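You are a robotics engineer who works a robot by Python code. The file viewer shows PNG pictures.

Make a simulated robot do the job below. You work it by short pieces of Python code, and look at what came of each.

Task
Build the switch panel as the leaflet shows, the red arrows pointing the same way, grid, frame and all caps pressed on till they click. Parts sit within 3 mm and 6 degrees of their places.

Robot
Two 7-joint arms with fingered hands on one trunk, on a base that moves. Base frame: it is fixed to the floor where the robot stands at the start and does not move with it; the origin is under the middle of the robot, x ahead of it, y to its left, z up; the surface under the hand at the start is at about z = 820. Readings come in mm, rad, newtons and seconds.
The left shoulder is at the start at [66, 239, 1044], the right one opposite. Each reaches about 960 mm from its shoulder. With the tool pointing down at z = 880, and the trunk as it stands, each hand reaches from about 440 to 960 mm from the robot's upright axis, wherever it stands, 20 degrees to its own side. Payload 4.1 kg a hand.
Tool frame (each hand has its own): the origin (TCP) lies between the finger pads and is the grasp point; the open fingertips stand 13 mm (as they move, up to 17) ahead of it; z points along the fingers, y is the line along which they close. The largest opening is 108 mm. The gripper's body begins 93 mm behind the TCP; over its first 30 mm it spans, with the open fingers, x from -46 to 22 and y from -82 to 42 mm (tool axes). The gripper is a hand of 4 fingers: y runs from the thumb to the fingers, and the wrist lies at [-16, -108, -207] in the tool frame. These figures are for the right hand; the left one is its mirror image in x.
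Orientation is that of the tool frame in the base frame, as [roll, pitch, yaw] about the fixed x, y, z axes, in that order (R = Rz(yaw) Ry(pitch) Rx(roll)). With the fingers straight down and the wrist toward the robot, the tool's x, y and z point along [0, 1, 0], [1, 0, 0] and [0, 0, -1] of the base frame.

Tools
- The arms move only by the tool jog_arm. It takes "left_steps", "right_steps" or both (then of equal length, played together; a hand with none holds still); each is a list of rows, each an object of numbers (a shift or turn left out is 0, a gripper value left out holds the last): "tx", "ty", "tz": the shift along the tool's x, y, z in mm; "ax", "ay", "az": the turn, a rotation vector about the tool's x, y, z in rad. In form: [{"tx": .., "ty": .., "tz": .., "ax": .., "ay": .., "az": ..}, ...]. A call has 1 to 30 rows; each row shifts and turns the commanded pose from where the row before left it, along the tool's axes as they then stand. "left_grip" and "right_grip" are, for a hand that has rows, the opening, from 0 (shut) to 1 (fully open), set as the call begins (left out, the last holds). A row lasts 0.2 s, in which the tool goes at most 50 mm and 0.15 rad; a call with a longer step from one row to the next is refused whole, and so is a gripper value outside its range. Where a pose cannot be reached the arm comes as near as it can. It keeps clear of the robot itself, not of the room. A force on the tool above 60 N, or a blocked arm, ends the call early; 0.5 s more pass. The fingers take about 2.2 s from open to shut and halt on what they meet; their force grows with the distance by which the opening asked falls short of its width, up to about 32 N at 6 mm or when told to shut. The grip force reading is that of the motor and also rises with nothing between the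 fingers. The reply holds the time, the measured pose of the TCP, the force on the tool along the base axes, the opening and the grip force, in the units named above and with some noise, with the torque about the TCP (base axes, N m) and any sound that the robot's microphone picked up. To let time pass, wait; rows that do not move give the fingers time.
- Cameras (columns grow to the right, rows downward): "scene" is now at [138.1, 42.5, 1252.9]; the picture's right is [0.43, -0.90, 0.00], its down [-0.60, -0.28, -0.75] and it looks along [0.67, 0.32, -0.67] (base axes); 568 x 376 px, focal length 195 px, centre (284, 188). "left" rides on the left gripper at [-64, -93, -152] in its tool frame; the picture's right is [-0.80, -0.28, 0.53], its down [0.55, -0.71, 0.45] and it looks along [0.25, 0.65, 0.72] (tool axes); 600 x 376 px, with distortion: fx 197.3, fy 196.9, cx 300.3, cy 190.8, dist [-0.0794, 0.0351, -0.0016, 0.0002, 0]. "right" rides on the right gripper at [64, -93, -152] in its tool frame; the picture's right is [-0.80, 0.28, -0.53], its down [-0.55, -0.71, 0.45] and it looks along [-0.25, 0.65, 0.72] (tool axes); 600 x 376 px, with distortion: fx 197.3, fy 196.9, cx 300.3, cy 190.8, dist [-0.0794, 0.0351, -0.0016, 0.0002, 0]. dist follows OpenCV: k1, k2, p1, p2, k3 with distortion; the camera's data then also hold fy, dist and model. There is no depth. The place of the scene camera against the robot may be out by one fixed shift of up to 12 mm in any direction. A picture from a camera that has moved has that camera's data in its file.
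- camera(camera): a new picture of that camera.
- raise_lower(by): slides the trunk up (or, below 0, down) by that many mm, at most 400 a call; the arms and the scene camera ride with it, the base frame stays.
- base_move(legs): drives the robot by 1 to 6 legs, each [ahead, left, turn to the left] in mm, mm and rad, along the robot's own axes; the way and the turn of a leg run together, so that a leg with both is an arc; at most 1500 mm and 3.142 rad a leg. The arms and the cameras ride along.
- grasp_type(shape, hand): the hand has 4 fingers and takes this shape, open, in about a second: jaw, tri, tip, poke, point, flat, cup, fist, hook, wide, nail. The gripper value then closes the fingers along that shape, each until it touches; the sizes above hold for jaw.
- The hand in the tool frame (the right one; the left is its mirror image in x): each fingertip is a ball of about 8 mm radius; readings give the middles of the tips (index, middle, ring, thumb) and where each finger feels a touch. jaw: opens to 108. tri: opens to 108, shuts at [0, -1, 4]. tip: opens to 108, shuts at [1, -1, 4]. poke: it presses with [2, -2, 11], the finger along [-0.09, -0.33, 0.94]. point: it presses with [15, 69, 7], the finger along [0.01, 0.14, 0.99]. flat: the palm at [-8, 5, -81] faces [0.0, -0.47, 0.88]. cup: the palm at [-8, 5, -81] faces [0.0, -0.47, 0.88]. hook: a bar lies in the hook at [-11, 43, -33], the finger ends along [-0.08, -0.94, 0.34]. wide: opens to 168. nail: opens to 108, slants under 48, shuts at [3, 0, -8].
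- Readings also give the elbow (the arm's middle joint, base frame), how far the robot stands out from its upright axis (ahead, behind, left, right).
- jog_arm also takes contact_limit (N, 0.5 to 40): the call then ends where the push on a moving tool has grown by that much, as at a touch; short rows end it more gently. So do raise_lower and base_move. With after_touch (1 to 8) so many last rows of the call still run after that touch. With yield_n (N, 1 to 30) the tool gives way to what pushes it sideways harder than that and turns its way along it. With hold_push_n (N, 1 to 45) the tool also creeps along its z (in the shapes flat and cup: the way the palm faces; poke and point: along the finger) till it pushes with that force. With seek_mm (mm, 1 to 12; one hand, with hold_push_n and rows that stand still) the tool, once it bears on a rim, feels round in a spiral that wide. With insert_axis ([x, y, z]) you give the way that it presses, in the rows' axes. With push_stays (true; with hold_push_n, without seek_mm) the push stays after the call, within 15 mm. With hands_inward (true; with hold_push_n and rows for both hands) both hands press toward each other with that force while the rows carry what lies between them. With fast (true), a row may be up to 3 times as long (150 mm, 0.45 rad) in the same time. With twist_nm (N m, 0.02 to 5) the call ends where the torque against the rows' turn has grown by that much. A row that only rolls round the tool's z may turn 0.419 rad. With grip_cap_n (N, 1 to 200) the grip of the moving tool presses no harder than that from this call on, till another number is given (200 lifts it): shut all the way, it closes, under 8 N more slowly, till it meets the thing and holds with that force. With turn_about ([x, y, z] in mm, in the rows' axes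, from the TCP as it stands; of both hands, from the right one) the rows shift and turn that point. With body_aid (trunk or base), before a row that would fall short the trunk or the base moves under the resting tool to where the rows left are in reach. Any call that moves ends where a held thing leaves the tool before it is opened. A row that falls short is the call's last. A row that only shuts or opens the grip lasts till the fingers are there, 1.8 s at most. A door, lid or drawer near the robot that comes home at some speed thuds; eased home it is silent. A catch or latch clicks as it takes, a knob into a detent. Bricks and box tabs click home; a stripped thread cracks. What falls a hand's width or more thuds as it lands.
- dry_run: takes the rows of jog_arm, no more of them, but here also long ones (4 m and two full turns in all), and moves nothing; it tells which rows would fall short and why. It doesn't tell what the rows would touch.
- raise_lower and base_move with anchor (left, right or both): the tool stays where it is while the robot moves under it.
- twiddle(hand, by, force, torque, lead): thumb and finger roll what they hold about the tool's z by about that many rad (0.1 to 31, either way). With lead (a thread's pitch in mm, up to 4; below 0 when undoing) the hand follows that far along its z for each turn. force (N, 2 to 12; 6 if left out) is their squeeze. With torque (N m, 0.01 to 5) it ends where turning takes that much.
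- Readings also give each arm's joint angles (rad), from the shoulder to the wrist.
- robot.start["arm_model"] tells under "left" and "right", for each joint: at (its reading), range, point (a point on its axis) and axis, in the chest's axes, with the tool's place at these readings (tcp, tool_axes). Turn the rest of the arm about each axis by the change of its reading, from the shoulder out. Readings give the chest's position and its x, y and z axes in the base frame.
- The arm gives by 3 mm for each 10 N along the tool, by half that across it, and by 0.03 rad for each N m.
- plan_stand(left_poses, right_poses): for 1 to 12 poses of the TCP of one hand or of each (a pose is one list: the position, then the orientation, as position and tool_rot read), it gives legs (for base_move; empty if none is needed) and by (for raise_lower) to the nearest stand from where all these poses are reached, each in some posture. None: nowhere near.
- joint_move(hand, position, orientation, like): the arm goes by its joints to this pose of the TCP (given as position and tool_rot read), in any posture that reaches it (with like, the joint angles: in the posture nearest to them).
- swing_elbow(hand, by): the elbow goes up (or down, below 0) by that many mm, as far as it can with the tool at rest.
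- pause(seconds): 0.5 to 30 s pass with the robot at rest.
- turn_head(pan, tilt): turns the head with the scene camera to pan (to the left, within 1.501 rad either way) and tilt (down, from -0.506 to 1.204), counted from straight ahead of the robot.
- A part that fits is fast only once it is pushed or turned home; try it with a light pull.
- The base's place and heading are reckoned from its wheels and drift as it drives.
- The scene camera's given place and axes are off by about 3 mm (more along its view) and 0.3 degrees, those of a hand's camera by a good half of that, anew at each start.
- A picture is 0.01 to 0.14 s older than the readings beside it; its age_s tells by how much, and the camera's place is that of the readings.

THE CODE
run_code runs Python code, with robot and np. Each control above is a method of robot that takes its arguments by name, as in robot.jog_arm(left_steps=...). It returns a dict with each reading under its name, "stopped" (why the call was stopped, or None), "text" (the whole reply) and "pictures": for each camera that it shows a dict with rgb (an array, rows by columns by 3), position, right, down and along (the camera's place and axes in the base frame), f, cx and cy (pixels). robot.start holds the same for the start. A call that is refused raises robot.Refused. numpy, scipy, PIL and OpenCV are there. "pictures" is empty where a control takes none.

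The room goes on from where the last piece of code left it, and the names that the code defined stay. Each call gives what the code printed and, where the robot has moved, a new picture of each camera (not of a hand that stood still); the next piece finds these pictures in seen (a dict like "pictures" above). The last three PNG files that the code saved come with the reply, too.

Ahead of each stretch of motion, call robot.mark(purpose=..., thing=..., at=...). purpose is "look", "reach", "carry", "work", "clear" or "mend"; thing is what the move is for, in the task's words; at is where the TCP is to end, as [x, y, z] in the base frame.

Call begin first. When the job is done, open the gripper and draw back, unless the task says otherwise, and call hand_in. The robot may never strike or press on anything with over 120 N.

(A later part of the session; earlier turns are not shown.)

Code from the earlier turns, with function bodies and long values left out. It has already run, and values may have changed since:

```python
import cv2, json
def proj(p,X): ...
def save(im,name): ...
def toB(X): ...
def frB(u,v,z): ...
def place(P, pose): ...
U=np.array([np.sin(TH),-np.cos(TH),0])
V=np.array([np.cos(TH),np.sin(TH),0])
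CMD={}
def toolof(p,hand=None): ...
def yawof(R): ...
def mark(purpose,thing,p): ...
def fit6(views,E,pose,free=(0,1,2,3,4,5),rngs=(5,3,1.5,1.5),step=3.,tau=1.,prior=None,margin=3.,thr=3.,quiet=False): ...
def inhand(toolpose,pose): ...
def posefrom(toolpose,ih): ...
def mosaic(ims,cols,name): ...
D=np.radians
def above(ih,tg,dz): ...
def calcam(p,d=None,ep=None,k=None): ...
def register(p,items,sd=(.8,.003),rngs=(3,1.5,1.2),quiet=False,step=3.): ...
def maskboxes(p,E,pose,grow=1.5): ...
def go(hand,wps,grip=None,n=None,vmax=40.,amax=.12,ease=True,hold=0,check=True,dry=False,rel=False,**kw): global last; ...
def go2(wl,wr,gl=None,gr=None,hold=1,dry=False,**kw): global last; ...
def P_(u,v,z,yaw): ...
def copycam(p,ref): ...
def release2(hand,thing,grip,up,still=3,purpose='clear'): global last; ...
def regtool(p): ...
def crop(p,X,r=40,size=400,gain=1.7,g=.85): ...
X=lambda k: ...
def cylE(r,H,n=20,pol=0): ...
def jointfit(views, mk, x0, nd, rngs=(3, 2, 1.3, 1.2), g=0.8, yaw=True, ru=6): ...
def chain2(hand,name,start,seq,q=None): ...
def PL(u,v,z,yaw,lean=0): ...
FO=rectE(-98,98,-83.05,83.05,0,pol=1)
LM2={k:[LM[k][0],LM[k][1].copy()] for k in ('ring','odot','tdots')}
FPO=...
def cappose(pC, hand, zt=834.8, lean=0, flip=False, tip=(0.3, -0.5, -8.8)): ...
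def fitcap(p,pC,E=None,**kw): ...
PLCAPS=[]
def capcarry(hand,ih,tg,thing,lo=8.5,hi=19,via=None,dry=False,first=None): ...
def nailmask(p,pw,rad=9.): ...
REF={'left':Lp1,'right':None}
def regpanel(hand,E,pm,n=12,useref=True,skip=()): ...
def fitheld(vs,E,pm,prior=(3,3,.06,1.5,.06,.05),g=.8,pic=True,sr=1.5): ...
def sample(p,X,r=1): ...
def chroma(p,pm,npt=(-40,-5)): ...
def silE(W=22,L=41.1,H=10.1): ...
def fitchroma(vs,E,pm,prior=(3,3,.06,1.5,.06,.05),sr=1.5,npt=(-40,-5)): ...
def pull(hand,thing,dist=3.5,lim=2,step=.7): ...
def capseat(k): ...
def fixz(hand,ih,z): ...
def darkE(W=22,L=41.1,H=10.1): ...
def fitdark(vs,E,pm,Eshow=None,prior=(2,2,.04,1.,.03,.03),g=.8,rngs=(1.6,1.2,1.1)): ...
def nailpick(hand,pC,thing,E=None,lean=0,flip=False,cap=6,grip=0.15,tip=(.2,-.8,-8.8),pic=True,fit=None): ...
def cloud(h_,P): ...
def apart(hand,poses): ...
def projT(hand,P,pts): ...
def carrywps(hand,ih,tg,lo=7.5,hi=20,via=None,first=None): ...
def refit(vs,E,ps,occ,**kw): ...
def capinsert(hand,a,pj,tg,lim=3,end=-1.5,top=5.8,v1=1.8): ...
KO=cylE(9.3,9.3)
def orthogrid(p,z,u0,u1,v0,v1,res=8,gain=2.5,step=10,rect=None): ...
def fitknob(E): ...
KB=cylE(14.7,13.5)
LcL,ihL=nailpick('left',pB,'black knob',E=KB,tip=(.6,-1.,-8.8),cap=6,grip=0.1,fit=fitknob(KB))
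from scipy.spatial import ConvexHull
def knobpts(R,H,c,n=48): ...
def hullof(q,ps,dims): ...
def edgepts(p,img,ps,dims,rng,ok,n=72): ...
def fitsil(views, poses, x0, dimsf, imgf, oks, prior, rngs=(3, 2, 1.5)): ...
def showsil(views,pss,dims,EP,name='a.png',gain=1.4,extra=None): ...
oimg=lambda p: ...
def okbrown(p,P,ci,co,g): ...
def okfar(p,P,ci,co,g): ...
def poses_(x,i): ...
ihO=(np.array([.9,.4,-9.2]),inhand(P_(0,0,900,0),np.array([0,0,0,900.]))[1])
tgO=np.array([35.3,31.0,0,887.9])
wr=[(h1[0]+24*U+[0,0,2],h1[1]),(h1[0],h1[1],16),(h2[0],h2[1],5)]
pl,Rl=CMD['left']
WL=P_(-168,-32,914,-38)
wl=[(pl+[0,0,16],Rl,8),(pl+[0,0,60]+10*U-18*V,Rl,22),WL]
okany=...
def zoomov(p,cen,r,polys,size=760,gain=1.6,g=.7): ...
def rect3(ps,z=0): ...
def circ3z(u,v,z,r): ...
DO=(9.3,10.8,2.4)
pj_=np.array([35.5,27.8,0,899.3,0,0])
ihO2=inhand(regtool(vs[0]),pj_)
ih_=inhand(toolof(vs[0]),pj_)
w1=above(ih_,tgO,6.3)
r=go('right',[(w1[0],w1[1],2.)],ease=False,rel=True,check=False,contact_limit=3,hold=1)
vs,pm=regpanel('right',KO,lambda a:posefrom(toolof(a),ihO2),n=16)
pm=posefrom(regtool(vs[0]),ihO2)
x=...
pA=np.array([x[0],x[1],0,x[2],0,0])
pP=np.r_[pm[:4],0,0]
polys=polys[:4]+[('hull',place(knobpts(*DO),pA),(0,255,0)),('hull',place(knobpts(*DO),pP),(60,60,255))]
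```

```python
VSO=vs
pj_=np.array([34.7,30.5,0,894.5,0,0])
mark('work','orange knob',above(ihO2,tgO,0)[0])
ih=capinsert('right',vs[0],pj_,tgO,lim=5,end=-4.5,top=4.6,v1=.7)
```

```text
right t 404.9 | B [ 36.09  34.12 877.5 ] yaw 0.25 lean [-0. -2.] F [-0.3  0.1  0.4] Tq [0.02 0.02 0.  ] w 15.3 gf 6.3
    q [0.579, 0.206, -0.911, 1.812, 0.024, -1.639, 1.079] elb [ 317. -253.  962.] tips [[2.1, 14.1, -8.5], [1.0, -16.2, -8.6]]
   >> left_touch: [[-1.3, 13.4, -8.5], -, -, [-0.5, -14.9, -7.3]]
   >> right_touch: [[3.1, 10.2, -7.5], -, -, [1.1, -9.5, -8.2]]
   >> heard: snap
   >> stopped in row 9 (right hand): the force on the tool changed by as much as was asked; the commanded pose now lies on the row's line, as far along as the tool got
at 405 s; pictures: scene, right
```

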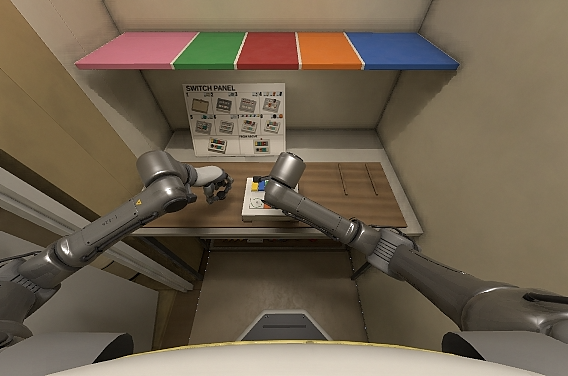

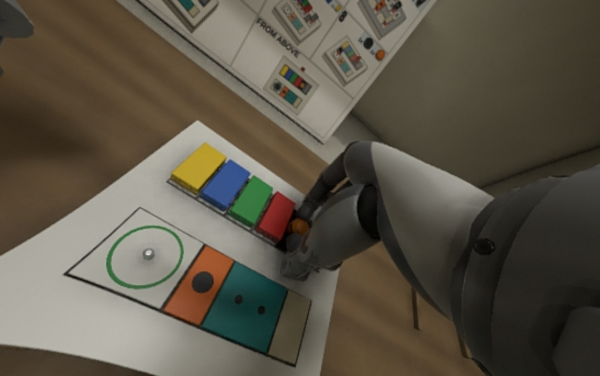

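```python
r=pull('right','orange knob',dist=2.8,lim=2.6)
print(r['stopped'])
```

```text
right t 405.9 | B [ 36.99  32.29 877.97] yaw 0.28 lean [-1. -4.] F [ 0.2  0.3 -1.3] Tq [-0.01  0.   -0.05] w 14.9 gf 6.0
    q [0.579, 0.206, -0.909, 1.813, 0.026, -1.642, 1.077] elb [ 317. -253.  962.] tips [[2.1, 14.6, -7.7], [1.0, -16.2, -8.6]]
   >> left_touch: [[-0.6, 14.4, -8.2], -, -, [-0.5, -15.6, -8.2]]
   >> right_touch: [[2.1, 8.6, -7.9], -, -, [1.6, -9.4, -9.5]]
    meas-cmd [ 0.9  -1.83 -2.33] [ 2.  1. -3.]
None
at 406 s; pictures: scene
```

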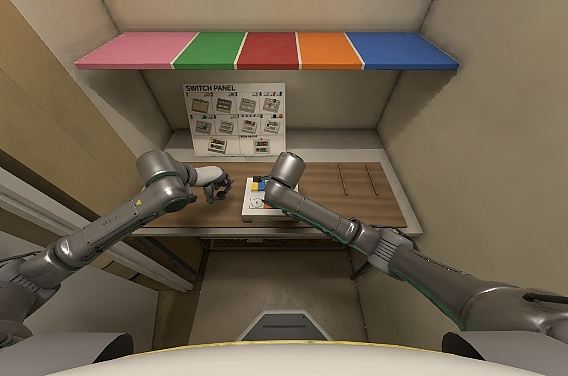

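```python
vs,pm=regpanel('right',KO,lambda a:posefrom(toolof(a),ihO2),n=16); pm=posefrom(regtool(vs[0]),ihO2);print('pred',pm,'tg',tgO)
x,EP=fitsil(vs,lambda x,i:np.array([x[0],x[1],0,x[2],x[3],x[4]]),[pm[0],pm[1],pm[3],0,0],lambda x:DO,oimg,[okany]*2,[2,2,2,.05,.05],rngs=(1.5,1.2))
print(LM2['ring'][1])
ims=[]
for p in (VSO[0],vs[0],vs[1]):
    ims.append(orthogrid(p,882,-68,-36,-56,-24,res=18,gain=1.05 if p['hand']=='right' else 1.5,step=2))
for p in (VSO[0],vs[0],vs[1]):
    ims.append(orthogrid(p,876.6,-80,-25,-68,-13,res=576/55,gain=1.05 if p['hand']=='right' else 1.5,step=5)[:576,:576])
mosaic([cv2.resize(i,(576,576)) for i in ims],3,'a.png')
```

```text
reg right [ 0.12  0.32 -0.59] [-1.69 -2.41  1.04] n 267 med 0.09
reg left [ 1.15  0.14 -0.17] [-0.75  0.28  0.75] n 390 med 0.10
pred [ 34.81  30.94   0.   889.13  -0.     0.  ] tg [ 35.3  31.    0.  888.3]
sil [ 34.52  31.32 888.66   0.    -0.  ] n [24, 27] med 0.15 sd [0.34 0.45 0.55 0.04 0.04]
[-52.46 -40.24   0.   876.57]
at 406 s; pictures: a.png
```

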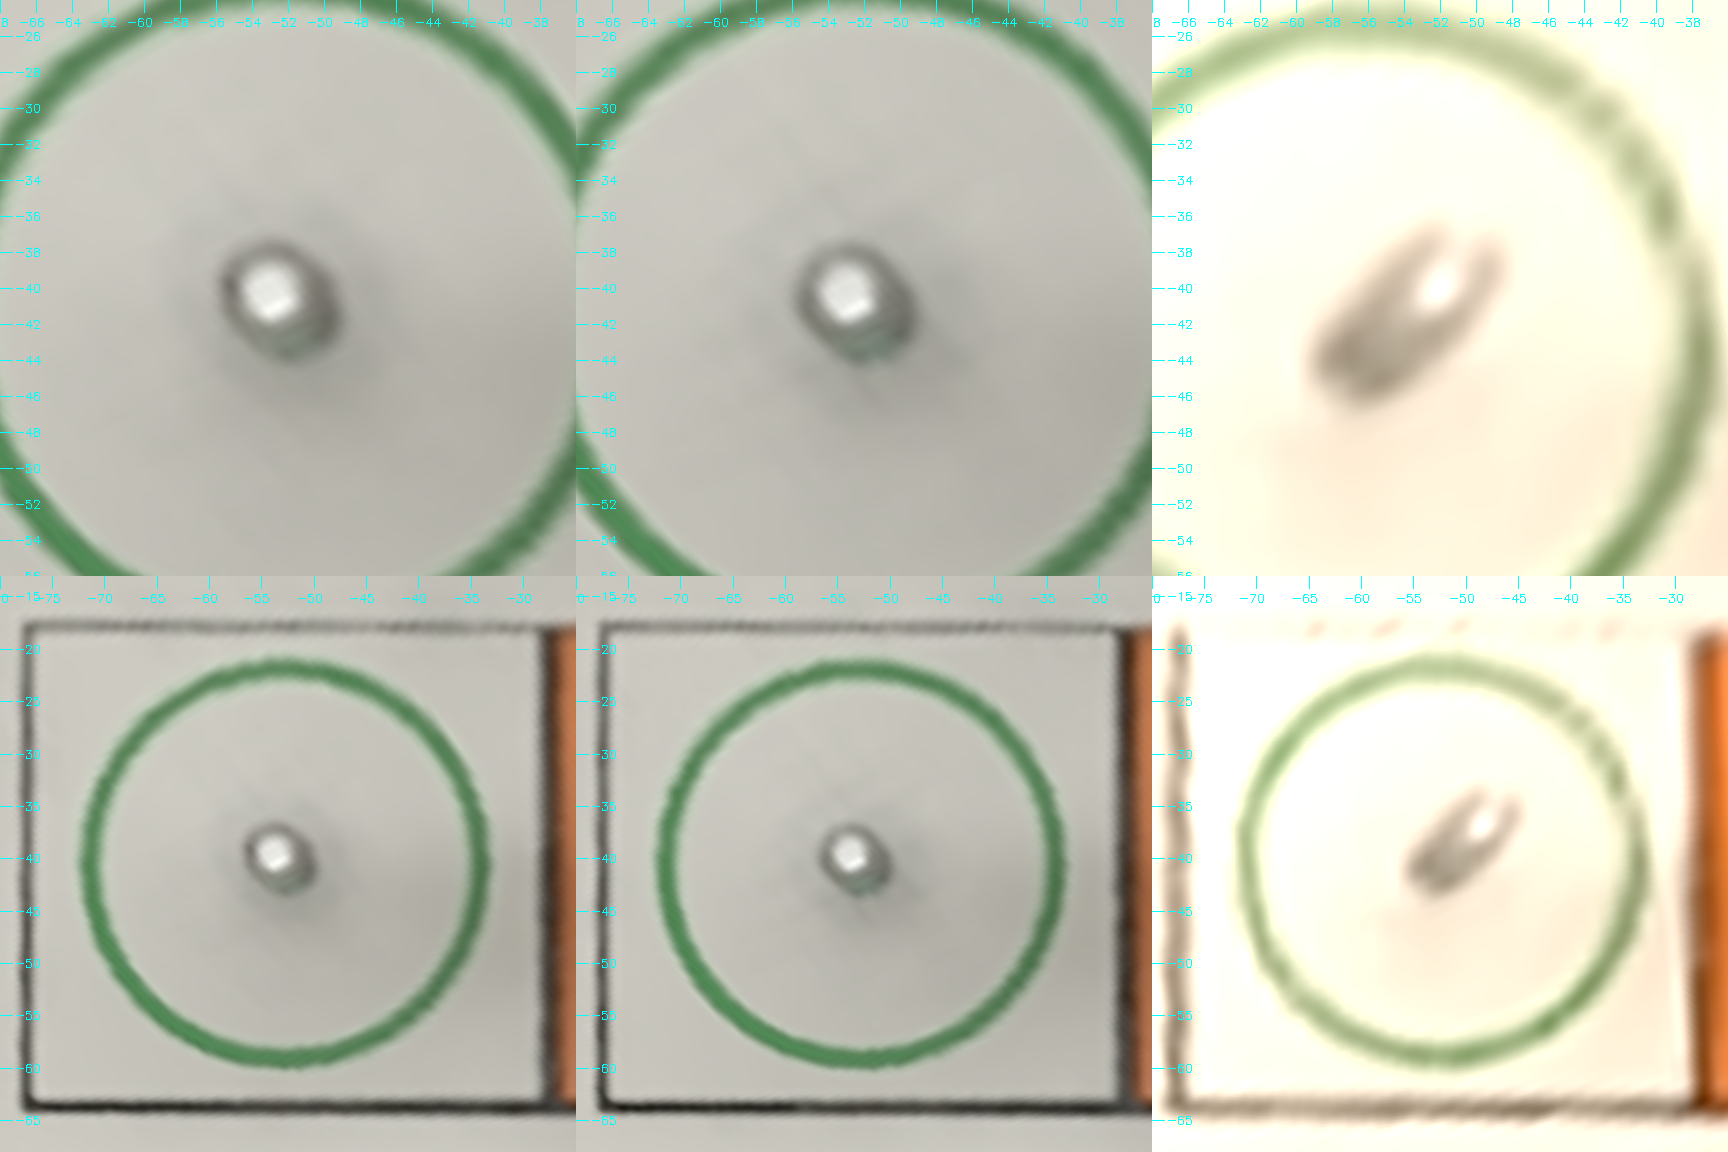

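```python
r=release2('right','orange knob',0.27,26,still=2);print(r['stopped'])
if not r['stopped']:
    vs,pm=regpanel('right',KO,np.r_[tgO,0,0],n=16)
    x,EP=fitsil(vs,lambda x,i:np.array([x[0],x[1],0,x[2],x[3],x[4]]),[pm[0],pm[1],pm[3],0,0],lambda x:DO,oimg,[okany]*2,[2,2,2,.05,.05],rngs=(1.5,1.2))
    pA=np.array([x[0],x[1],0,x[2],0,0])
    mosaic([zoomov(p,frB(33,30,888),r_,polys[:3]+[('hull',place(knobpts(*DO),np.r_[tgO,0,0]),(0,255,0))],gain=1.3) for p,r_ in zip(vs,(35,25))],2,'a.png')
    for W_ in [P_(135,-20,960,-5),P_(140,-30,975,0),P_(150,-20,955,0),P_(130,-40,965,0)]:
        chain2('right','%s'%toB(W_[0]).round(),CMD['right'],[[W_]]);print(projT('right',W_,[frB(-52,-40,890),frB(-100,-88,876),frB(-100,78,876)]).tolist())
```

```text
right t 408.1 | B [ 36.4   33.3  905.68] yaw 0.25 lean [ 0. -3.] F [ 0.5 -0.1  0. ] Tq [ 0.02 -0.01 -0.03] w 28.3 gf 0.2
    q [0.621, 0.216, -0.902, 1.861, 0.065, -1.707, 1.087] elb [ 316. -240.  976.] tips [[1.4, 21.6, -6.6], [-0.2, -23.1, -8.4]]
   >> left_touch: [[-1.7, 12.8, -8.2], -, -, [-1.5, -15.1, -8.2]]
None
reg right [-0.05  1.57 -0.72] [-2.27 -2.87  0.59] n 306 med 0.07
reg left [ 1.29  0.02 -0.21] [-1.11  0.02  0.69] n 403 med 0.09
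sil [ 35.95  31.43 887.42  -0.01   0.04] n [38, 31] med 0.20 sd [0.29 0.32 0.53 0.04 0.03]
== right [135. -20. 960.]
   to [135. -20. 960.] elb end [ 379. -267.  967.] elb clear [161. 874. 480.] hand [347. 506. 194. 178.] err 0.0 lim 0.06 [ 0.52  0.35 -0.79  2.22  0.08 -1.95  1.07]
[[76.0, 183.0], [-155.0, 213.0], [124.0, 101.0]]
== right [140. -30. 975.]
   to [140. -30. 975.] elb end [ 390. -266.  971.] elb clear [150. 872. 478.] hand [349. 503. 193. 177.] err 0.0 lim 0.05 [ 0.52  0.39 -0.76  2.29  0.14 -1.96  1.01]
[[100.0, 169.0], [-41.0, 180.0], [147.0, 102.0]]
== right [150. -20. 955.]
   to [150. -20. 955.] elb end [ 405. -277.  970.] elb clear [135. 879. 481.] hand [339. 511. 197. 178.] err 0.0 lim 0.14 [ 0.49  0.42 -0.77  2.25  0.14 -1.87  1.  ]
[[71.0, 157.0], [-160.0, 163.0], [132.0, 88.0]]
== right [130. -40. 965.]
   to [130. -40. 965.] elb end [ 385. -273.  965.] elb clear [155. 875. 482.] hand [359. 507. 200. 183.] err 0.0 lim 0.05 [ 0.51  0.37 -0.81  2.29  0.11 -1.95  1.03]
[[117.0, 163.0], [-6.0, 173.0], [159.0, 98.0]]
at 408 s; pictures: scene, right, a.png
```

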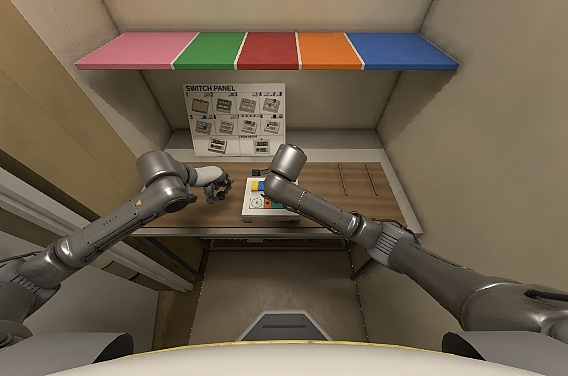

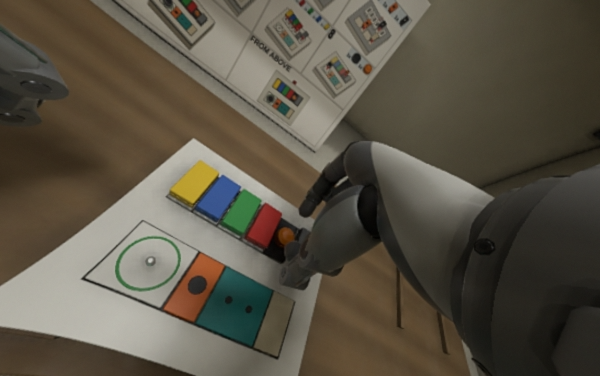

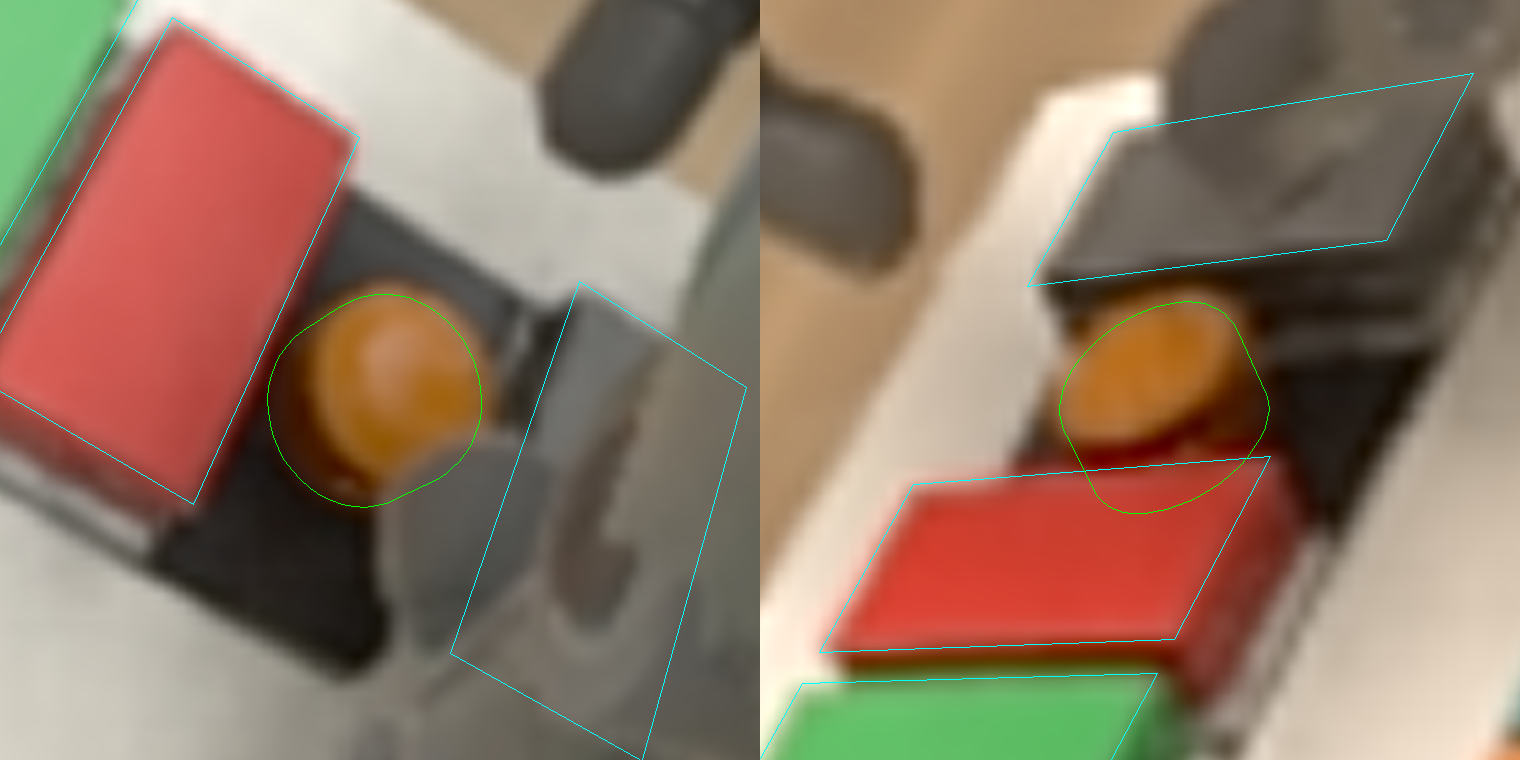

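```python
PLCAPS.append((KO,np.array([35.4,31.1,0,888.])))
ihB=(np.array([-.9,-1.6,-13.2]),ihL[1]);tgB=np.array([-52.6,-40.3,D(-45),891.2])
h1=above(ihB,tgB,24);h2=above(ihB,tgB,8.5)
print(toB(h2[0]),np.degrees(yawof(h2[1])))
wl=[(h1[0]-22*U+[0,0,3],h1[1],24),(h1[0],h1[1],14),(h2[0],h2[1],5)]
W_=P_(155,-25,958,6);wr=[W_]
chain2('right','',CMD['right'],[wr]);go2(wl,wr,dry=True)
mark('carry','black knob',above(ihB,tgB,0)[0])
r=go2(wl,wr,gr=0.6);print(r['stopped'])
REF['left']=None;REF['right']=None
if not r['stopped']:
    vs,pm=regpanel('left',KB,lambda a:posefrom(toolof(a),ihB),n=16); pm=posefrom(regtool(vs[0]),ihB);print('pred',pm,'tg',tgB)
    DB=(14.7,13.5,1.5)
    kimg=lambda p:-(255*(p['rgbf'].mean(2)/255).clip(0)**.8).astype(float)
    def okblack(p,P,ci,co,g): return g>8 and ci.mean()<60 and co.mean()>ci.mean()*1.8+12
    x,EP=fitsil(vs,lambda x,i:np.array([x[0],x[1],0,x[2],x[3],x[4]]),[pm[0],pm[1],pm[3],0,0],lambda x:DB,kimg,[okblack]*2,[2,2,2,.05,.05],rngs=(2.5,1.5,1.2))
    showsil(vs,[np.array([x[0],x[1],0,x[2],x[3],x[4]])]*2,DB,EP,extra=circ3z(-52.46,-40.24,876.57,18.7))
```

```text
[-52.15 -38.52 886.5 ] -45.32079358350404
== right 
   to [155. -25. 958.] elb end [ 422. -280.  974.] elb clear [118. 876. 479.] hand [327. 507. 196. 174.] err 0.0 lim 0.19 [ 0.48  0.47 -0.75  2.29  0.21 -1.82  0.94]
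left sim: err 0.0 limit margin 0.23 q [ 0.43  0.67 -0.8   2.21  0.57 -1.29  0.39] elbow [-398. -305. 1000.] hand[R,L,shelf,table,leaf] [519. 295. 223.   9. 204.] elb [938. 167. 514. 221. 574.] rows 11
right sim: err 0.0 limit margin 0.19 q [ 0.49  0.47 -0.75  2.29  0.21 -1.82  0.94] elbow [ 422. -280.  975.] hand[R,L,shelf,table,leaf] [327. 493. 196.  30. 166.] elb [118. 864. 475. 157. 508.] rows 11
hands apart 72
left sim: err 0.0 limit margin 0.23 q [ 0.43  0.67 -0.8   2.21  0.57 -1.29  0.39] elbow [-398. -305. 1000.] hand[R,L,shelf,table,leaf] [519. 295. 223.   9. 204.] elb [938. 167. 514. 221. 574.] rows 11
right sim: err 0.0 limit margin 0.19 q [ 0.49  0.47 -0.75  2.29  0.21 -1.82  0.94] elbow [ 422. -280.  975.] hand[R,L,shelf,table,leaf] [327. 493. 196.  30. 166.] elb [118. 864. 475. 157. 508.] rows 11
hands apart 72
left t 411.4 | B [-52.03 -42.03 887.31] yaw -45.17 lean [-8.  2.] F [ 0.2  0.6 -0.3] Tq [-0.   -0.01 -0.03] w 23.6 gf 6.4
    q [0.428, 0.67, -0.805, 2.22, 0.564, -1.288, 0.394] elb [-401. -306.  997.] tips [[-2.1, 18.7, -8.0], [0.2, -20.1, -9.0]]
   >> left_touch: [[-1.1, 13.0, -7.9], -, -, [-0.5, -15.8, -5.1]]
    meas-cmd [ 0.12 -3.51  0.81] [ 2.  3. -3.]
right t 411.4 | B [155.36 -25.03 959.42] yaw 5.80 lean [7. 1.] F [-0.5  0.2 -0.4] Tq [ 0.02 -0.04  0.01] w 64.8 gf 0.0
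    q [0.494, 0.471, -0.757, 2.288, 0.211, -1.822, 0.946] elb [ 422. -276.  975.] tips [[-0.1, 39.9, -0.2], [-4.1, -39.7, 0.1]]
   >> left_touch: [[-1.1, 13.0, -7.9], -, -, [-0.5, -15.8, -5.1]]
    meas-cmd [ 0.36 -0.03  1.42] [ 0. -7.  3.]
None
reg left [ 0.26 -0.24  0.06] [-0.43  2.74  1.02] n 272 med 0.09
reg right [-1.07  1.   -0.4 ] [ 0.81  0.46 -0.2 ] n 296 med 0.07
pred [-52.01 -44.31  -0.78 900.17  -0.    -0.  ] tg [-52.6  -40.3   -0.79 891.2 ]
sil [-53.09 -45.22 899.83  -0.     0.03] n [20, 31] med 0.11 sd [0.18 0.16 0.28 0.02 0.02]
at 411 s; pictures: scene, right, left, a.png
```

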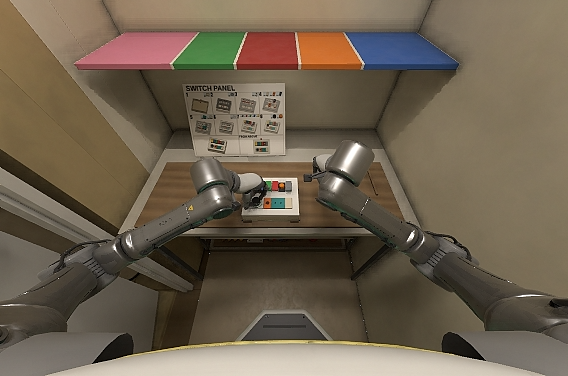

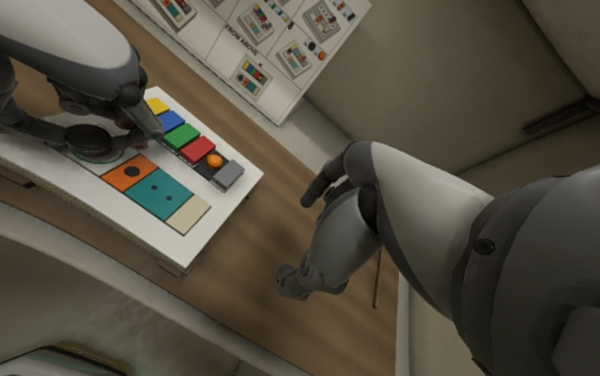

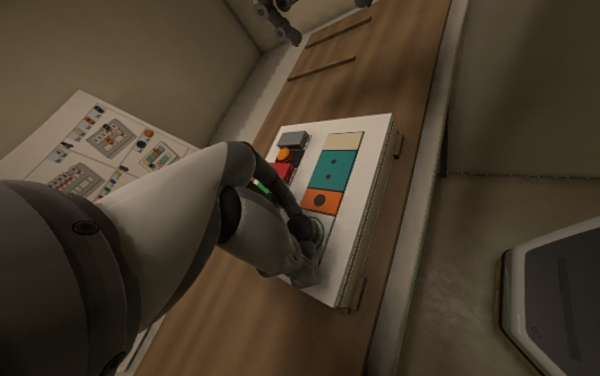

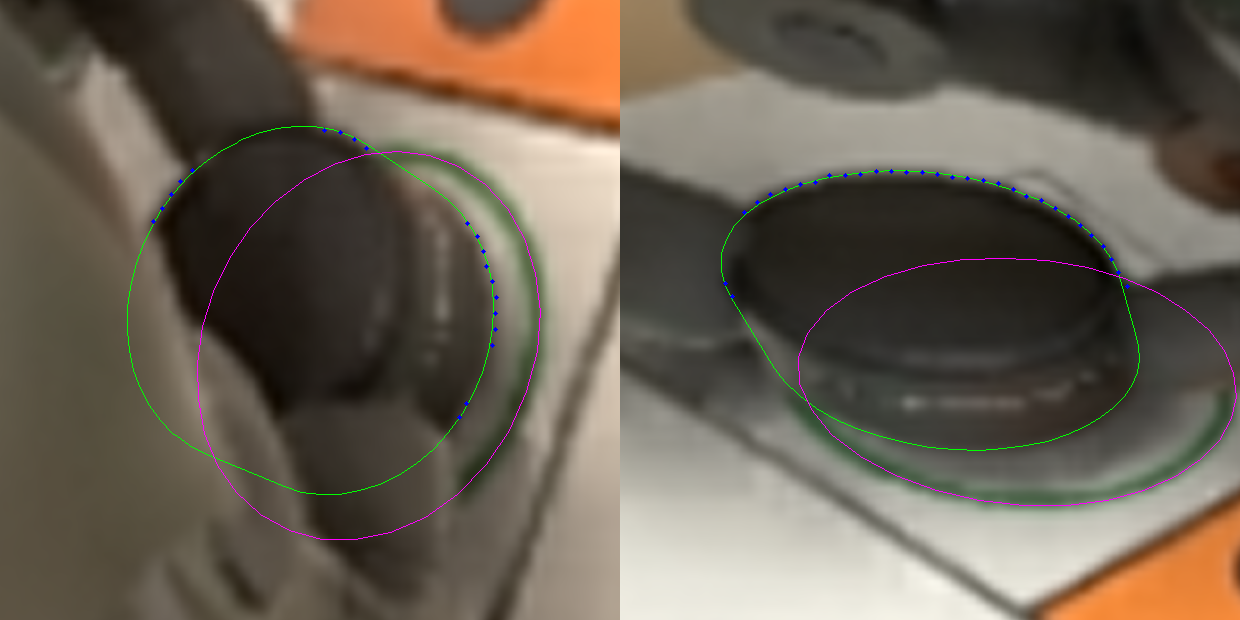

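```python
pj_=np.array([-52.9,-45.0,D(-45),899.9,0,.012]);ihB2=inhand(regtool(vs[0]),pj_);print(ihB2[0])
ih_=inhand(toolof(vs[0]),pj_);w1=above(ih_,tgB,7.)
mark('carry','black knob',above(ih_,tgB,0)[0])
r=go('left',[(w1[0],w1[1],2.)],ease=False,rel=True,check=False,contact_limit=3,hold=1);print(r['stopped'])
vs,pm=regpanel('left',KB,lambda a:posefrom(toolof(a),ihB2),n=16); pm=posefrom(regtool(vs[0]),ihB2);print('pred',pm,'tg',tgB)
x,EP=fitsil(vs,lambda x,i:np.array([x[0],x[1],0,x[2],x[3],x[4]]),[pm[0],pm[1],pm[3],0,0],lambda x:DB,kimg,[okblack]*2,[2,2,2,.05,.05],rngs=(2.,1.5,1.2))
showsil(vs,[np.array([x[0],x[1],0,x[2],x[3],x[4]])]*2,DB,EP,extra=circ3z(-52.46,-40.24,876.57,18.7),gain=1.8)
```

```text
[ -0.76  -2.71 -12.92]
left t 413.2 | B [-53.14 -36.36 885.43] yaw -45.09 lean [-16.  -8.] F [ 1.   0.3 -0.2] Tq [ 0.03 -0.    0.02] w 24.2 gf 5.7
    q [0.44, 0.667, -0.806, 2.199, 0.576, -1.29, 0.391] elb [-402. -301. 1003.] tips [[-2.4, 18.8, -9.1], [0.2, -20.1, -9.0]]
   >> left_touch: [[-1.3, 13.2, -9.0], -, -, [-1.3, -15.4, -5.4]]
    meas-cmd [-1.2  -2.43  0.67] [ 3.  2. -4.]
None
reg left [-0.18 -0.48  2.34] [0.54 2.77 3.24] n 240 med 0.11
reg right [-1.07  1.09 -0.45] [ 0.81  0.09 -0.08] n 303 med 0.07
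pred [-53.09 -37.3   -0.79 896.83   0.    -0.  ] tg [-52.6  -40.3   -0.79 891.2 ]
sil [-53.67 -38.76 896.78  -0.    -0.13] n [24, 34] med 0.21 sd [0.19 0.23 0.35 0.02 0.02]
at 413 s; pictures: scene, left, a.png
```

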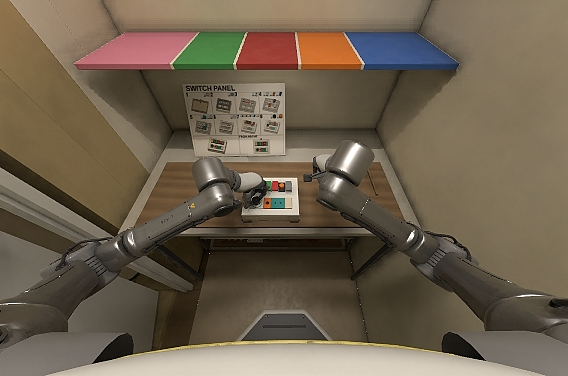

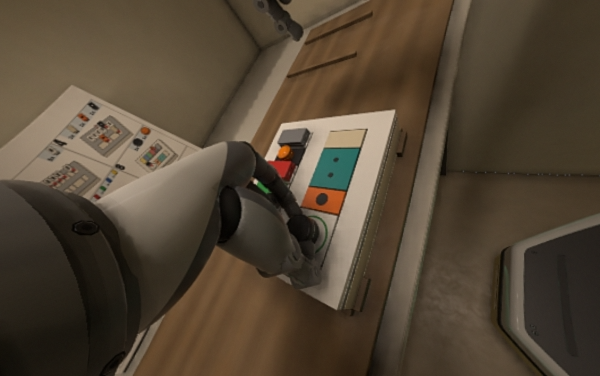

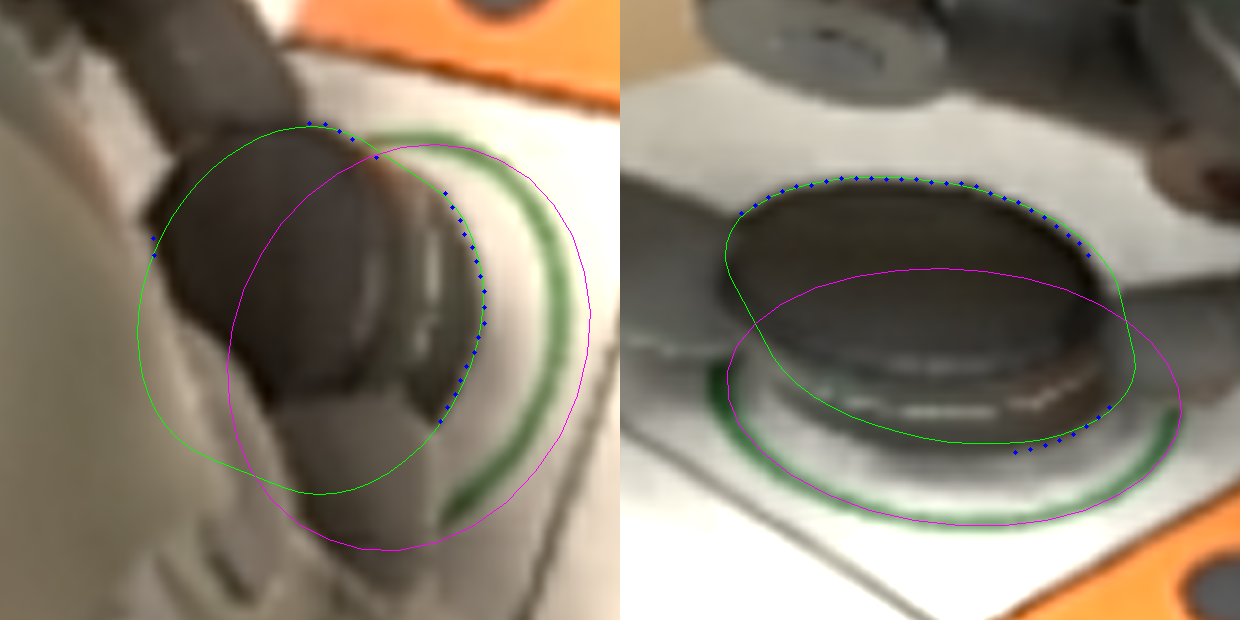

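```python
def rereg(p,E,pm,rngs=(5,4,3,2,1.4,1.2),sd=(2.,.006),items=None):
    p.pop('d',None);p['occ']=[];m0=p['mask'];p['mask']=m0.copy()
    for E_,ps in PLCAPS+([(E,pm)] if E is not None else []): p['mask']|=maskboxes(p,E_,ps,2.5)
    register(p,items or [(FO,FPO)]+[(E_,ps) for k,(E_,ps) in LM2.items()],rngs=rngs,step=2,sd=sd);p['mask']=m0;p['occ']=list(PLCAPS)
def fullov(p,cen,r):
    q=calcam(p);pl=[]
    for E_,ps in [(FO,FPO)]+list(LM2.values()):
        for e in E_: pl.append(('l',place(np.array(e[0],float),ps),(255,0,255)))
    for E_,ps in PLCAPS[:5]: pl.append(('l',rect3(ps),(0,255,255)))
    return zoomov(p,cen,r,pl,size=900,gain=1.3)
i0=fullov(vs[0],frB(-20,-30,880),105)
rereg(vs[0],KB,pm)
i1=fullov(vs[0],frB(-20,-30,880),105)
mosaic([i0,i1],2,'a.png');save(fullov(vs[1],frB(-20,-30,880),105),'b.png')
```

```text
reg left [ 2.29 -0.13  0.44] [0.43 1.8  2.35] n 276 med 0.09
at 413 s; pictures: a.png, b.png
```

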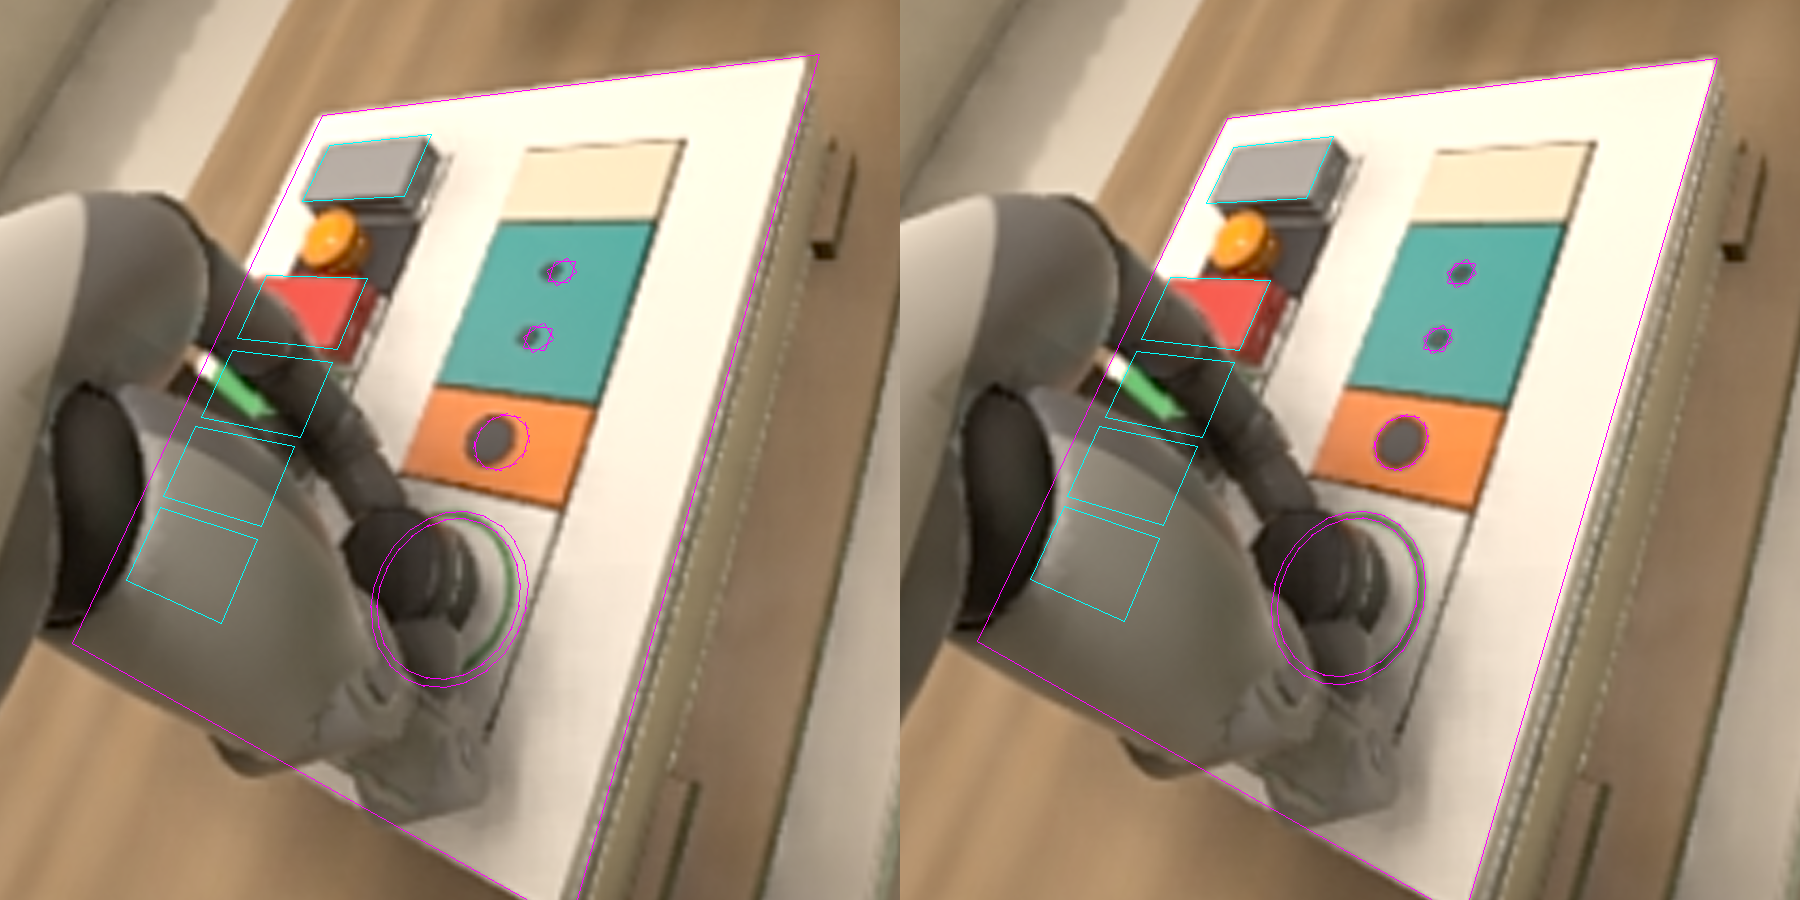

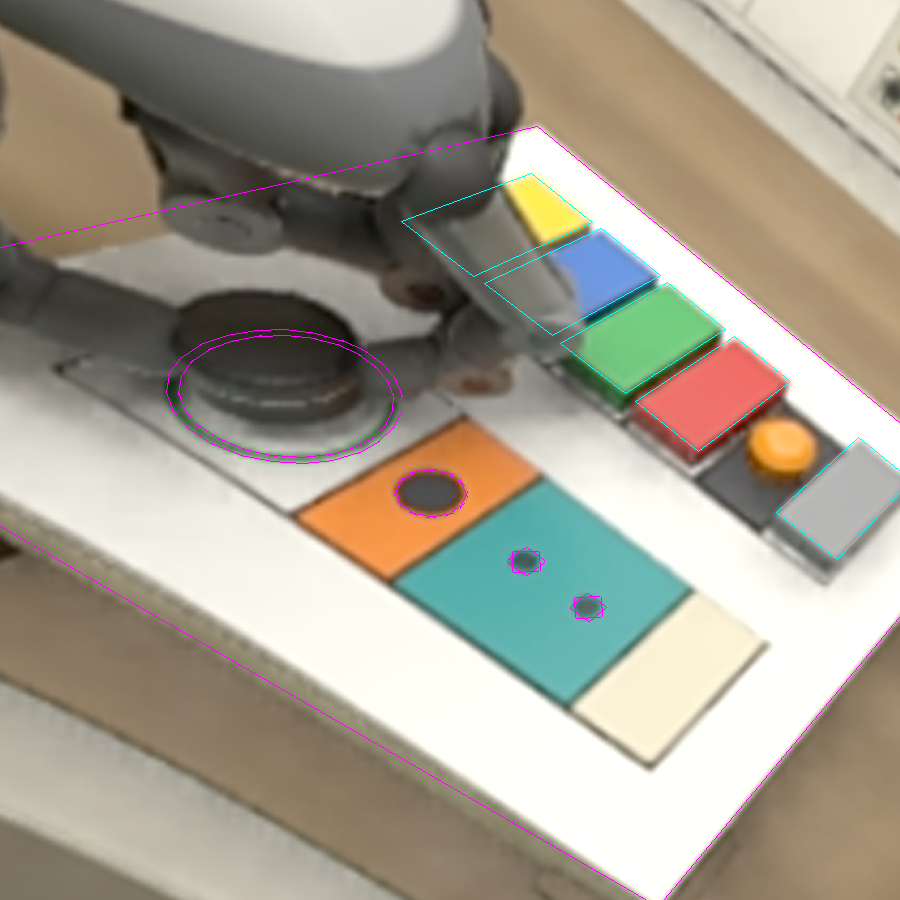

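```python
rereg(vs[1],KB,pm)
pm=posefrom(regtool(vs[0]),ihB2);print('pred',pm,'tg',tgB)
x,EP=fitsil(vs,lambda x,i:np.array([x[0],x[1],0,x[2],x[3],x[4]]),[pm[0],pm[1],pm[3],0,0],lambda x:DB,kimg,[okblack]*2,[2,2,2,.04,.04],rngs=(2.,1.5,1.2))
showsil(vs,[np.array([x[0],x[1],0,x[2],x[3],x[4]])]*2,DB,EP,extra=circ3z(-52.46,-40.24,876.57,18.7),gain=1.8)
print(inhand(regtool(vs[0]),np.array([x[0],x[1],D(-45),x[2],x[3],x[4]]))[0])
```

```text
reg right [-1.37  1.89 -0.28] [3.2  0.77 1.2 ] n 304 med 0.06
pred [-53.12 -40.34  -0.79 896.82   0.     0.  ] tg [-52.6  -40.3   -0.79 891.2 ]
sil [-53.27 -40.52 897.01  -0.01   0.02] n [26, 49] med 0.11 sd [0.17 0.17 0.28 0.01 0.01]
[ -0.78  -2.96 -13.12]
at 413 s; pictures: a.png
```

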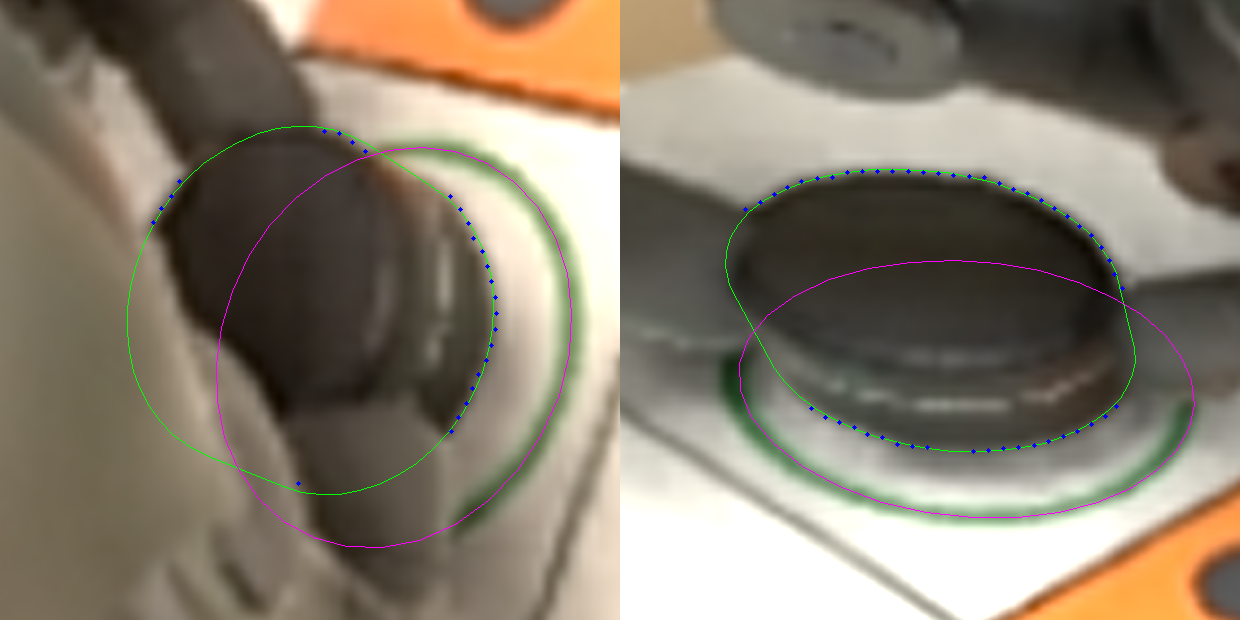

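```python
pkb=np.array([x[0],x[1],D(-45),x[2],0,0])
v2=[]
for p in vs:
    q=dict(p);q['occ']=[];a=proj(calcam(p),place(knobpts(15.5,14,1),pkb));m=np.zeros(p['mask'].shape,np.uint8);cv2.fillConvexPoly(m,np.round(a[ConvexHull(a).vertices]).astype(np.int32),1);q['mask']=p['mask']|(m>0);v2.append(q)
for vv in ([v2[0]],[v2[1]],v2):
    fit6(vv,LM2['ring'][0],np.r_[LM2['ring'][1]],free=(0,1),rngs=(1.2,1.),step=1.5,margin=1.,tau=0)
fit6([VSO[0]],LM2['ring'][0],np.r_[LM2['ring'][1]],free=(0,1),rngs=(1.2,1.),step=1.5,margin=1.,tau=0);
```

```text
fit u -52.71 v -40.06 yaw 0.00 deg z 876.57 tilt 0.0 0.0 mrad | n 61 med 0.18 sd [0.11 0.11 0.   0.   0.   0.  ]
fit u -53.11 v -40.28 yaw 0.00 deg z 876.57 tilt 0.0 0.0 mrad | n 73 med 0.22 sd [0.12 0.1  0.   0.   0.   0.  ]
fit u -52.86 v -40.22 yaw 0.00 deg z 876.57 tilt 0.0 0.0 mrad | n 135 med 0.24 sd [0.08 0.07 0.   0.   0.   0.  ]
fit u -52.63 v -40.32 yaw 0.00 deg z 876.57 tilt 0.0 0.0 mrad | n 140 med 0.47 sd [0.06 0.06 0.   0.   0.   0.  ]
at 413 s; pictures: none, as the robot has not moved
```

```python
tgB[:2]=[-52.8,-40.25]
pj_=np.array([-53.25,-40.45,D(-45),897.0,0,0.]);ihB2=inhand(regtool(vs[0]),pj_)
mark('work','black knob',above(ihB2,tgB,0)[0])
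ih=capinsert('left',vs[0],pj_,tgB,lim=5,end=-4.5,top=4.5,v1=.7)
```

```text
left t 415.4 | B [-51.97 -36.06 877.42] yaw -45.16 lean [-15.  -7.] F [-0.  -0.9  0.2] Tq [ 0.01 -0.    0.  ] w 24.2 gf 5.9
    q [0.433, 0.661, -0.812, 2.189, 0.567, -1.279, 0.384] elb [-398. -304. 1000.] tips [[-2.4, 18.8, -9.1], [0.2, -20.1, -9.0]]
   >> left_touch: [[-1.8, 14.3, -5.9], -, -, [-1.6, -16.1, -2.4]]
   >> heard: snap
   >> stopped in row 8 (left hand): the force on the tool changed by as much as was asked; the commanded pose now lies on the row's line, as far along as the tool got
at 415 s; pictures: scene, left
```

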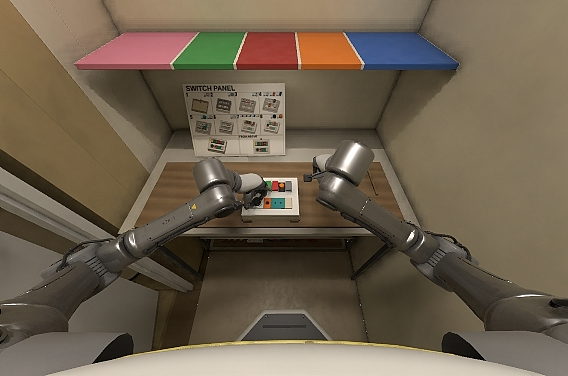

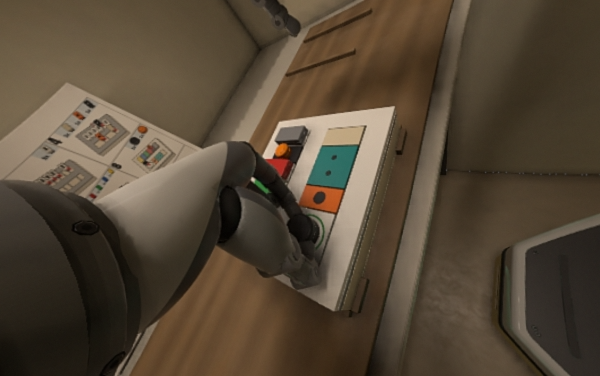

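```python
r=pull('left','black knob',dist=3.5,lim=2.8)
print(r['stopped'])
vs,pm=regpanel('left',KB,np.r_[tgB,0,0],n=16)
for p in vs: rereg(p,KB,pm)
x,EP=fitsil(vs,lambda x,i:np.array([x[0],x[1],0,x[2],x[3],x[4]]),[pm[0],pm[1],pm[3],0,0],lambda x:DB,kimg,[okblack]*2,[2,2,2,.04,.04],rngs=(2.,1.5,1.2))
showsil(vs,[np.array([x[0],x[1],0,x[2],x[3],x[4]])]*2,DB,EP,extra=circ3z(-52.7,-40.3,876.57,18.7),gain=1.8)
```

```text
left t 416.5 | B [-51.9  -35.96 877.97] yaw -45.18 lean [-14.  -6.] F [ 0.3 -1.3 -1.4] Tq [ 0.09 -0.04 -0.01] w 22.6 gf 5.8
    q [0.433, 0.661, -0.812, 2.189, 0.567, -1.278, 0.384] elb [-399. -307.  999.] tips [[-1.6, 19.2, -8.2], [0.2, -20.1, -9.0]]
   >> left_touch: [[-3.0, 14.7, -4.8], -, -, [-2.6, -16.2, -2.6]]
   >> stopped in row 3 (left hand): the force on the tool changed by as much as was asked; the commanded pose now lies on the row's line, as far along as the tool got
stopped in row 3 (left hand): the force on the tool changed by as much as was asked; the commanded pose now lies on the row's line, as far along as the tool got
reg left [ 0.83 -0.67 -1.41] [0.59 1.39 0.62] n 275 med 0.09
reg right [-0.92  1.07 -0.51] [ 0.9  -0.28 -0.76] n 294 med 0.07
reg left [ 0.9  -0.96 -1.51] [-0.49  0.96  1.14] n 275 med 0.09
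reg right [-1.22  1.87 -0.34] [3.35 0.37 0.46] n 291 med 0.06
sil [-52.26 -40.68 891.77  -0.04   0.02] n [34, 55] med 0.11 sd [0.12 0.15 0.23 0.01 0.01]
at 417 s; pictures: scene, a.png
```

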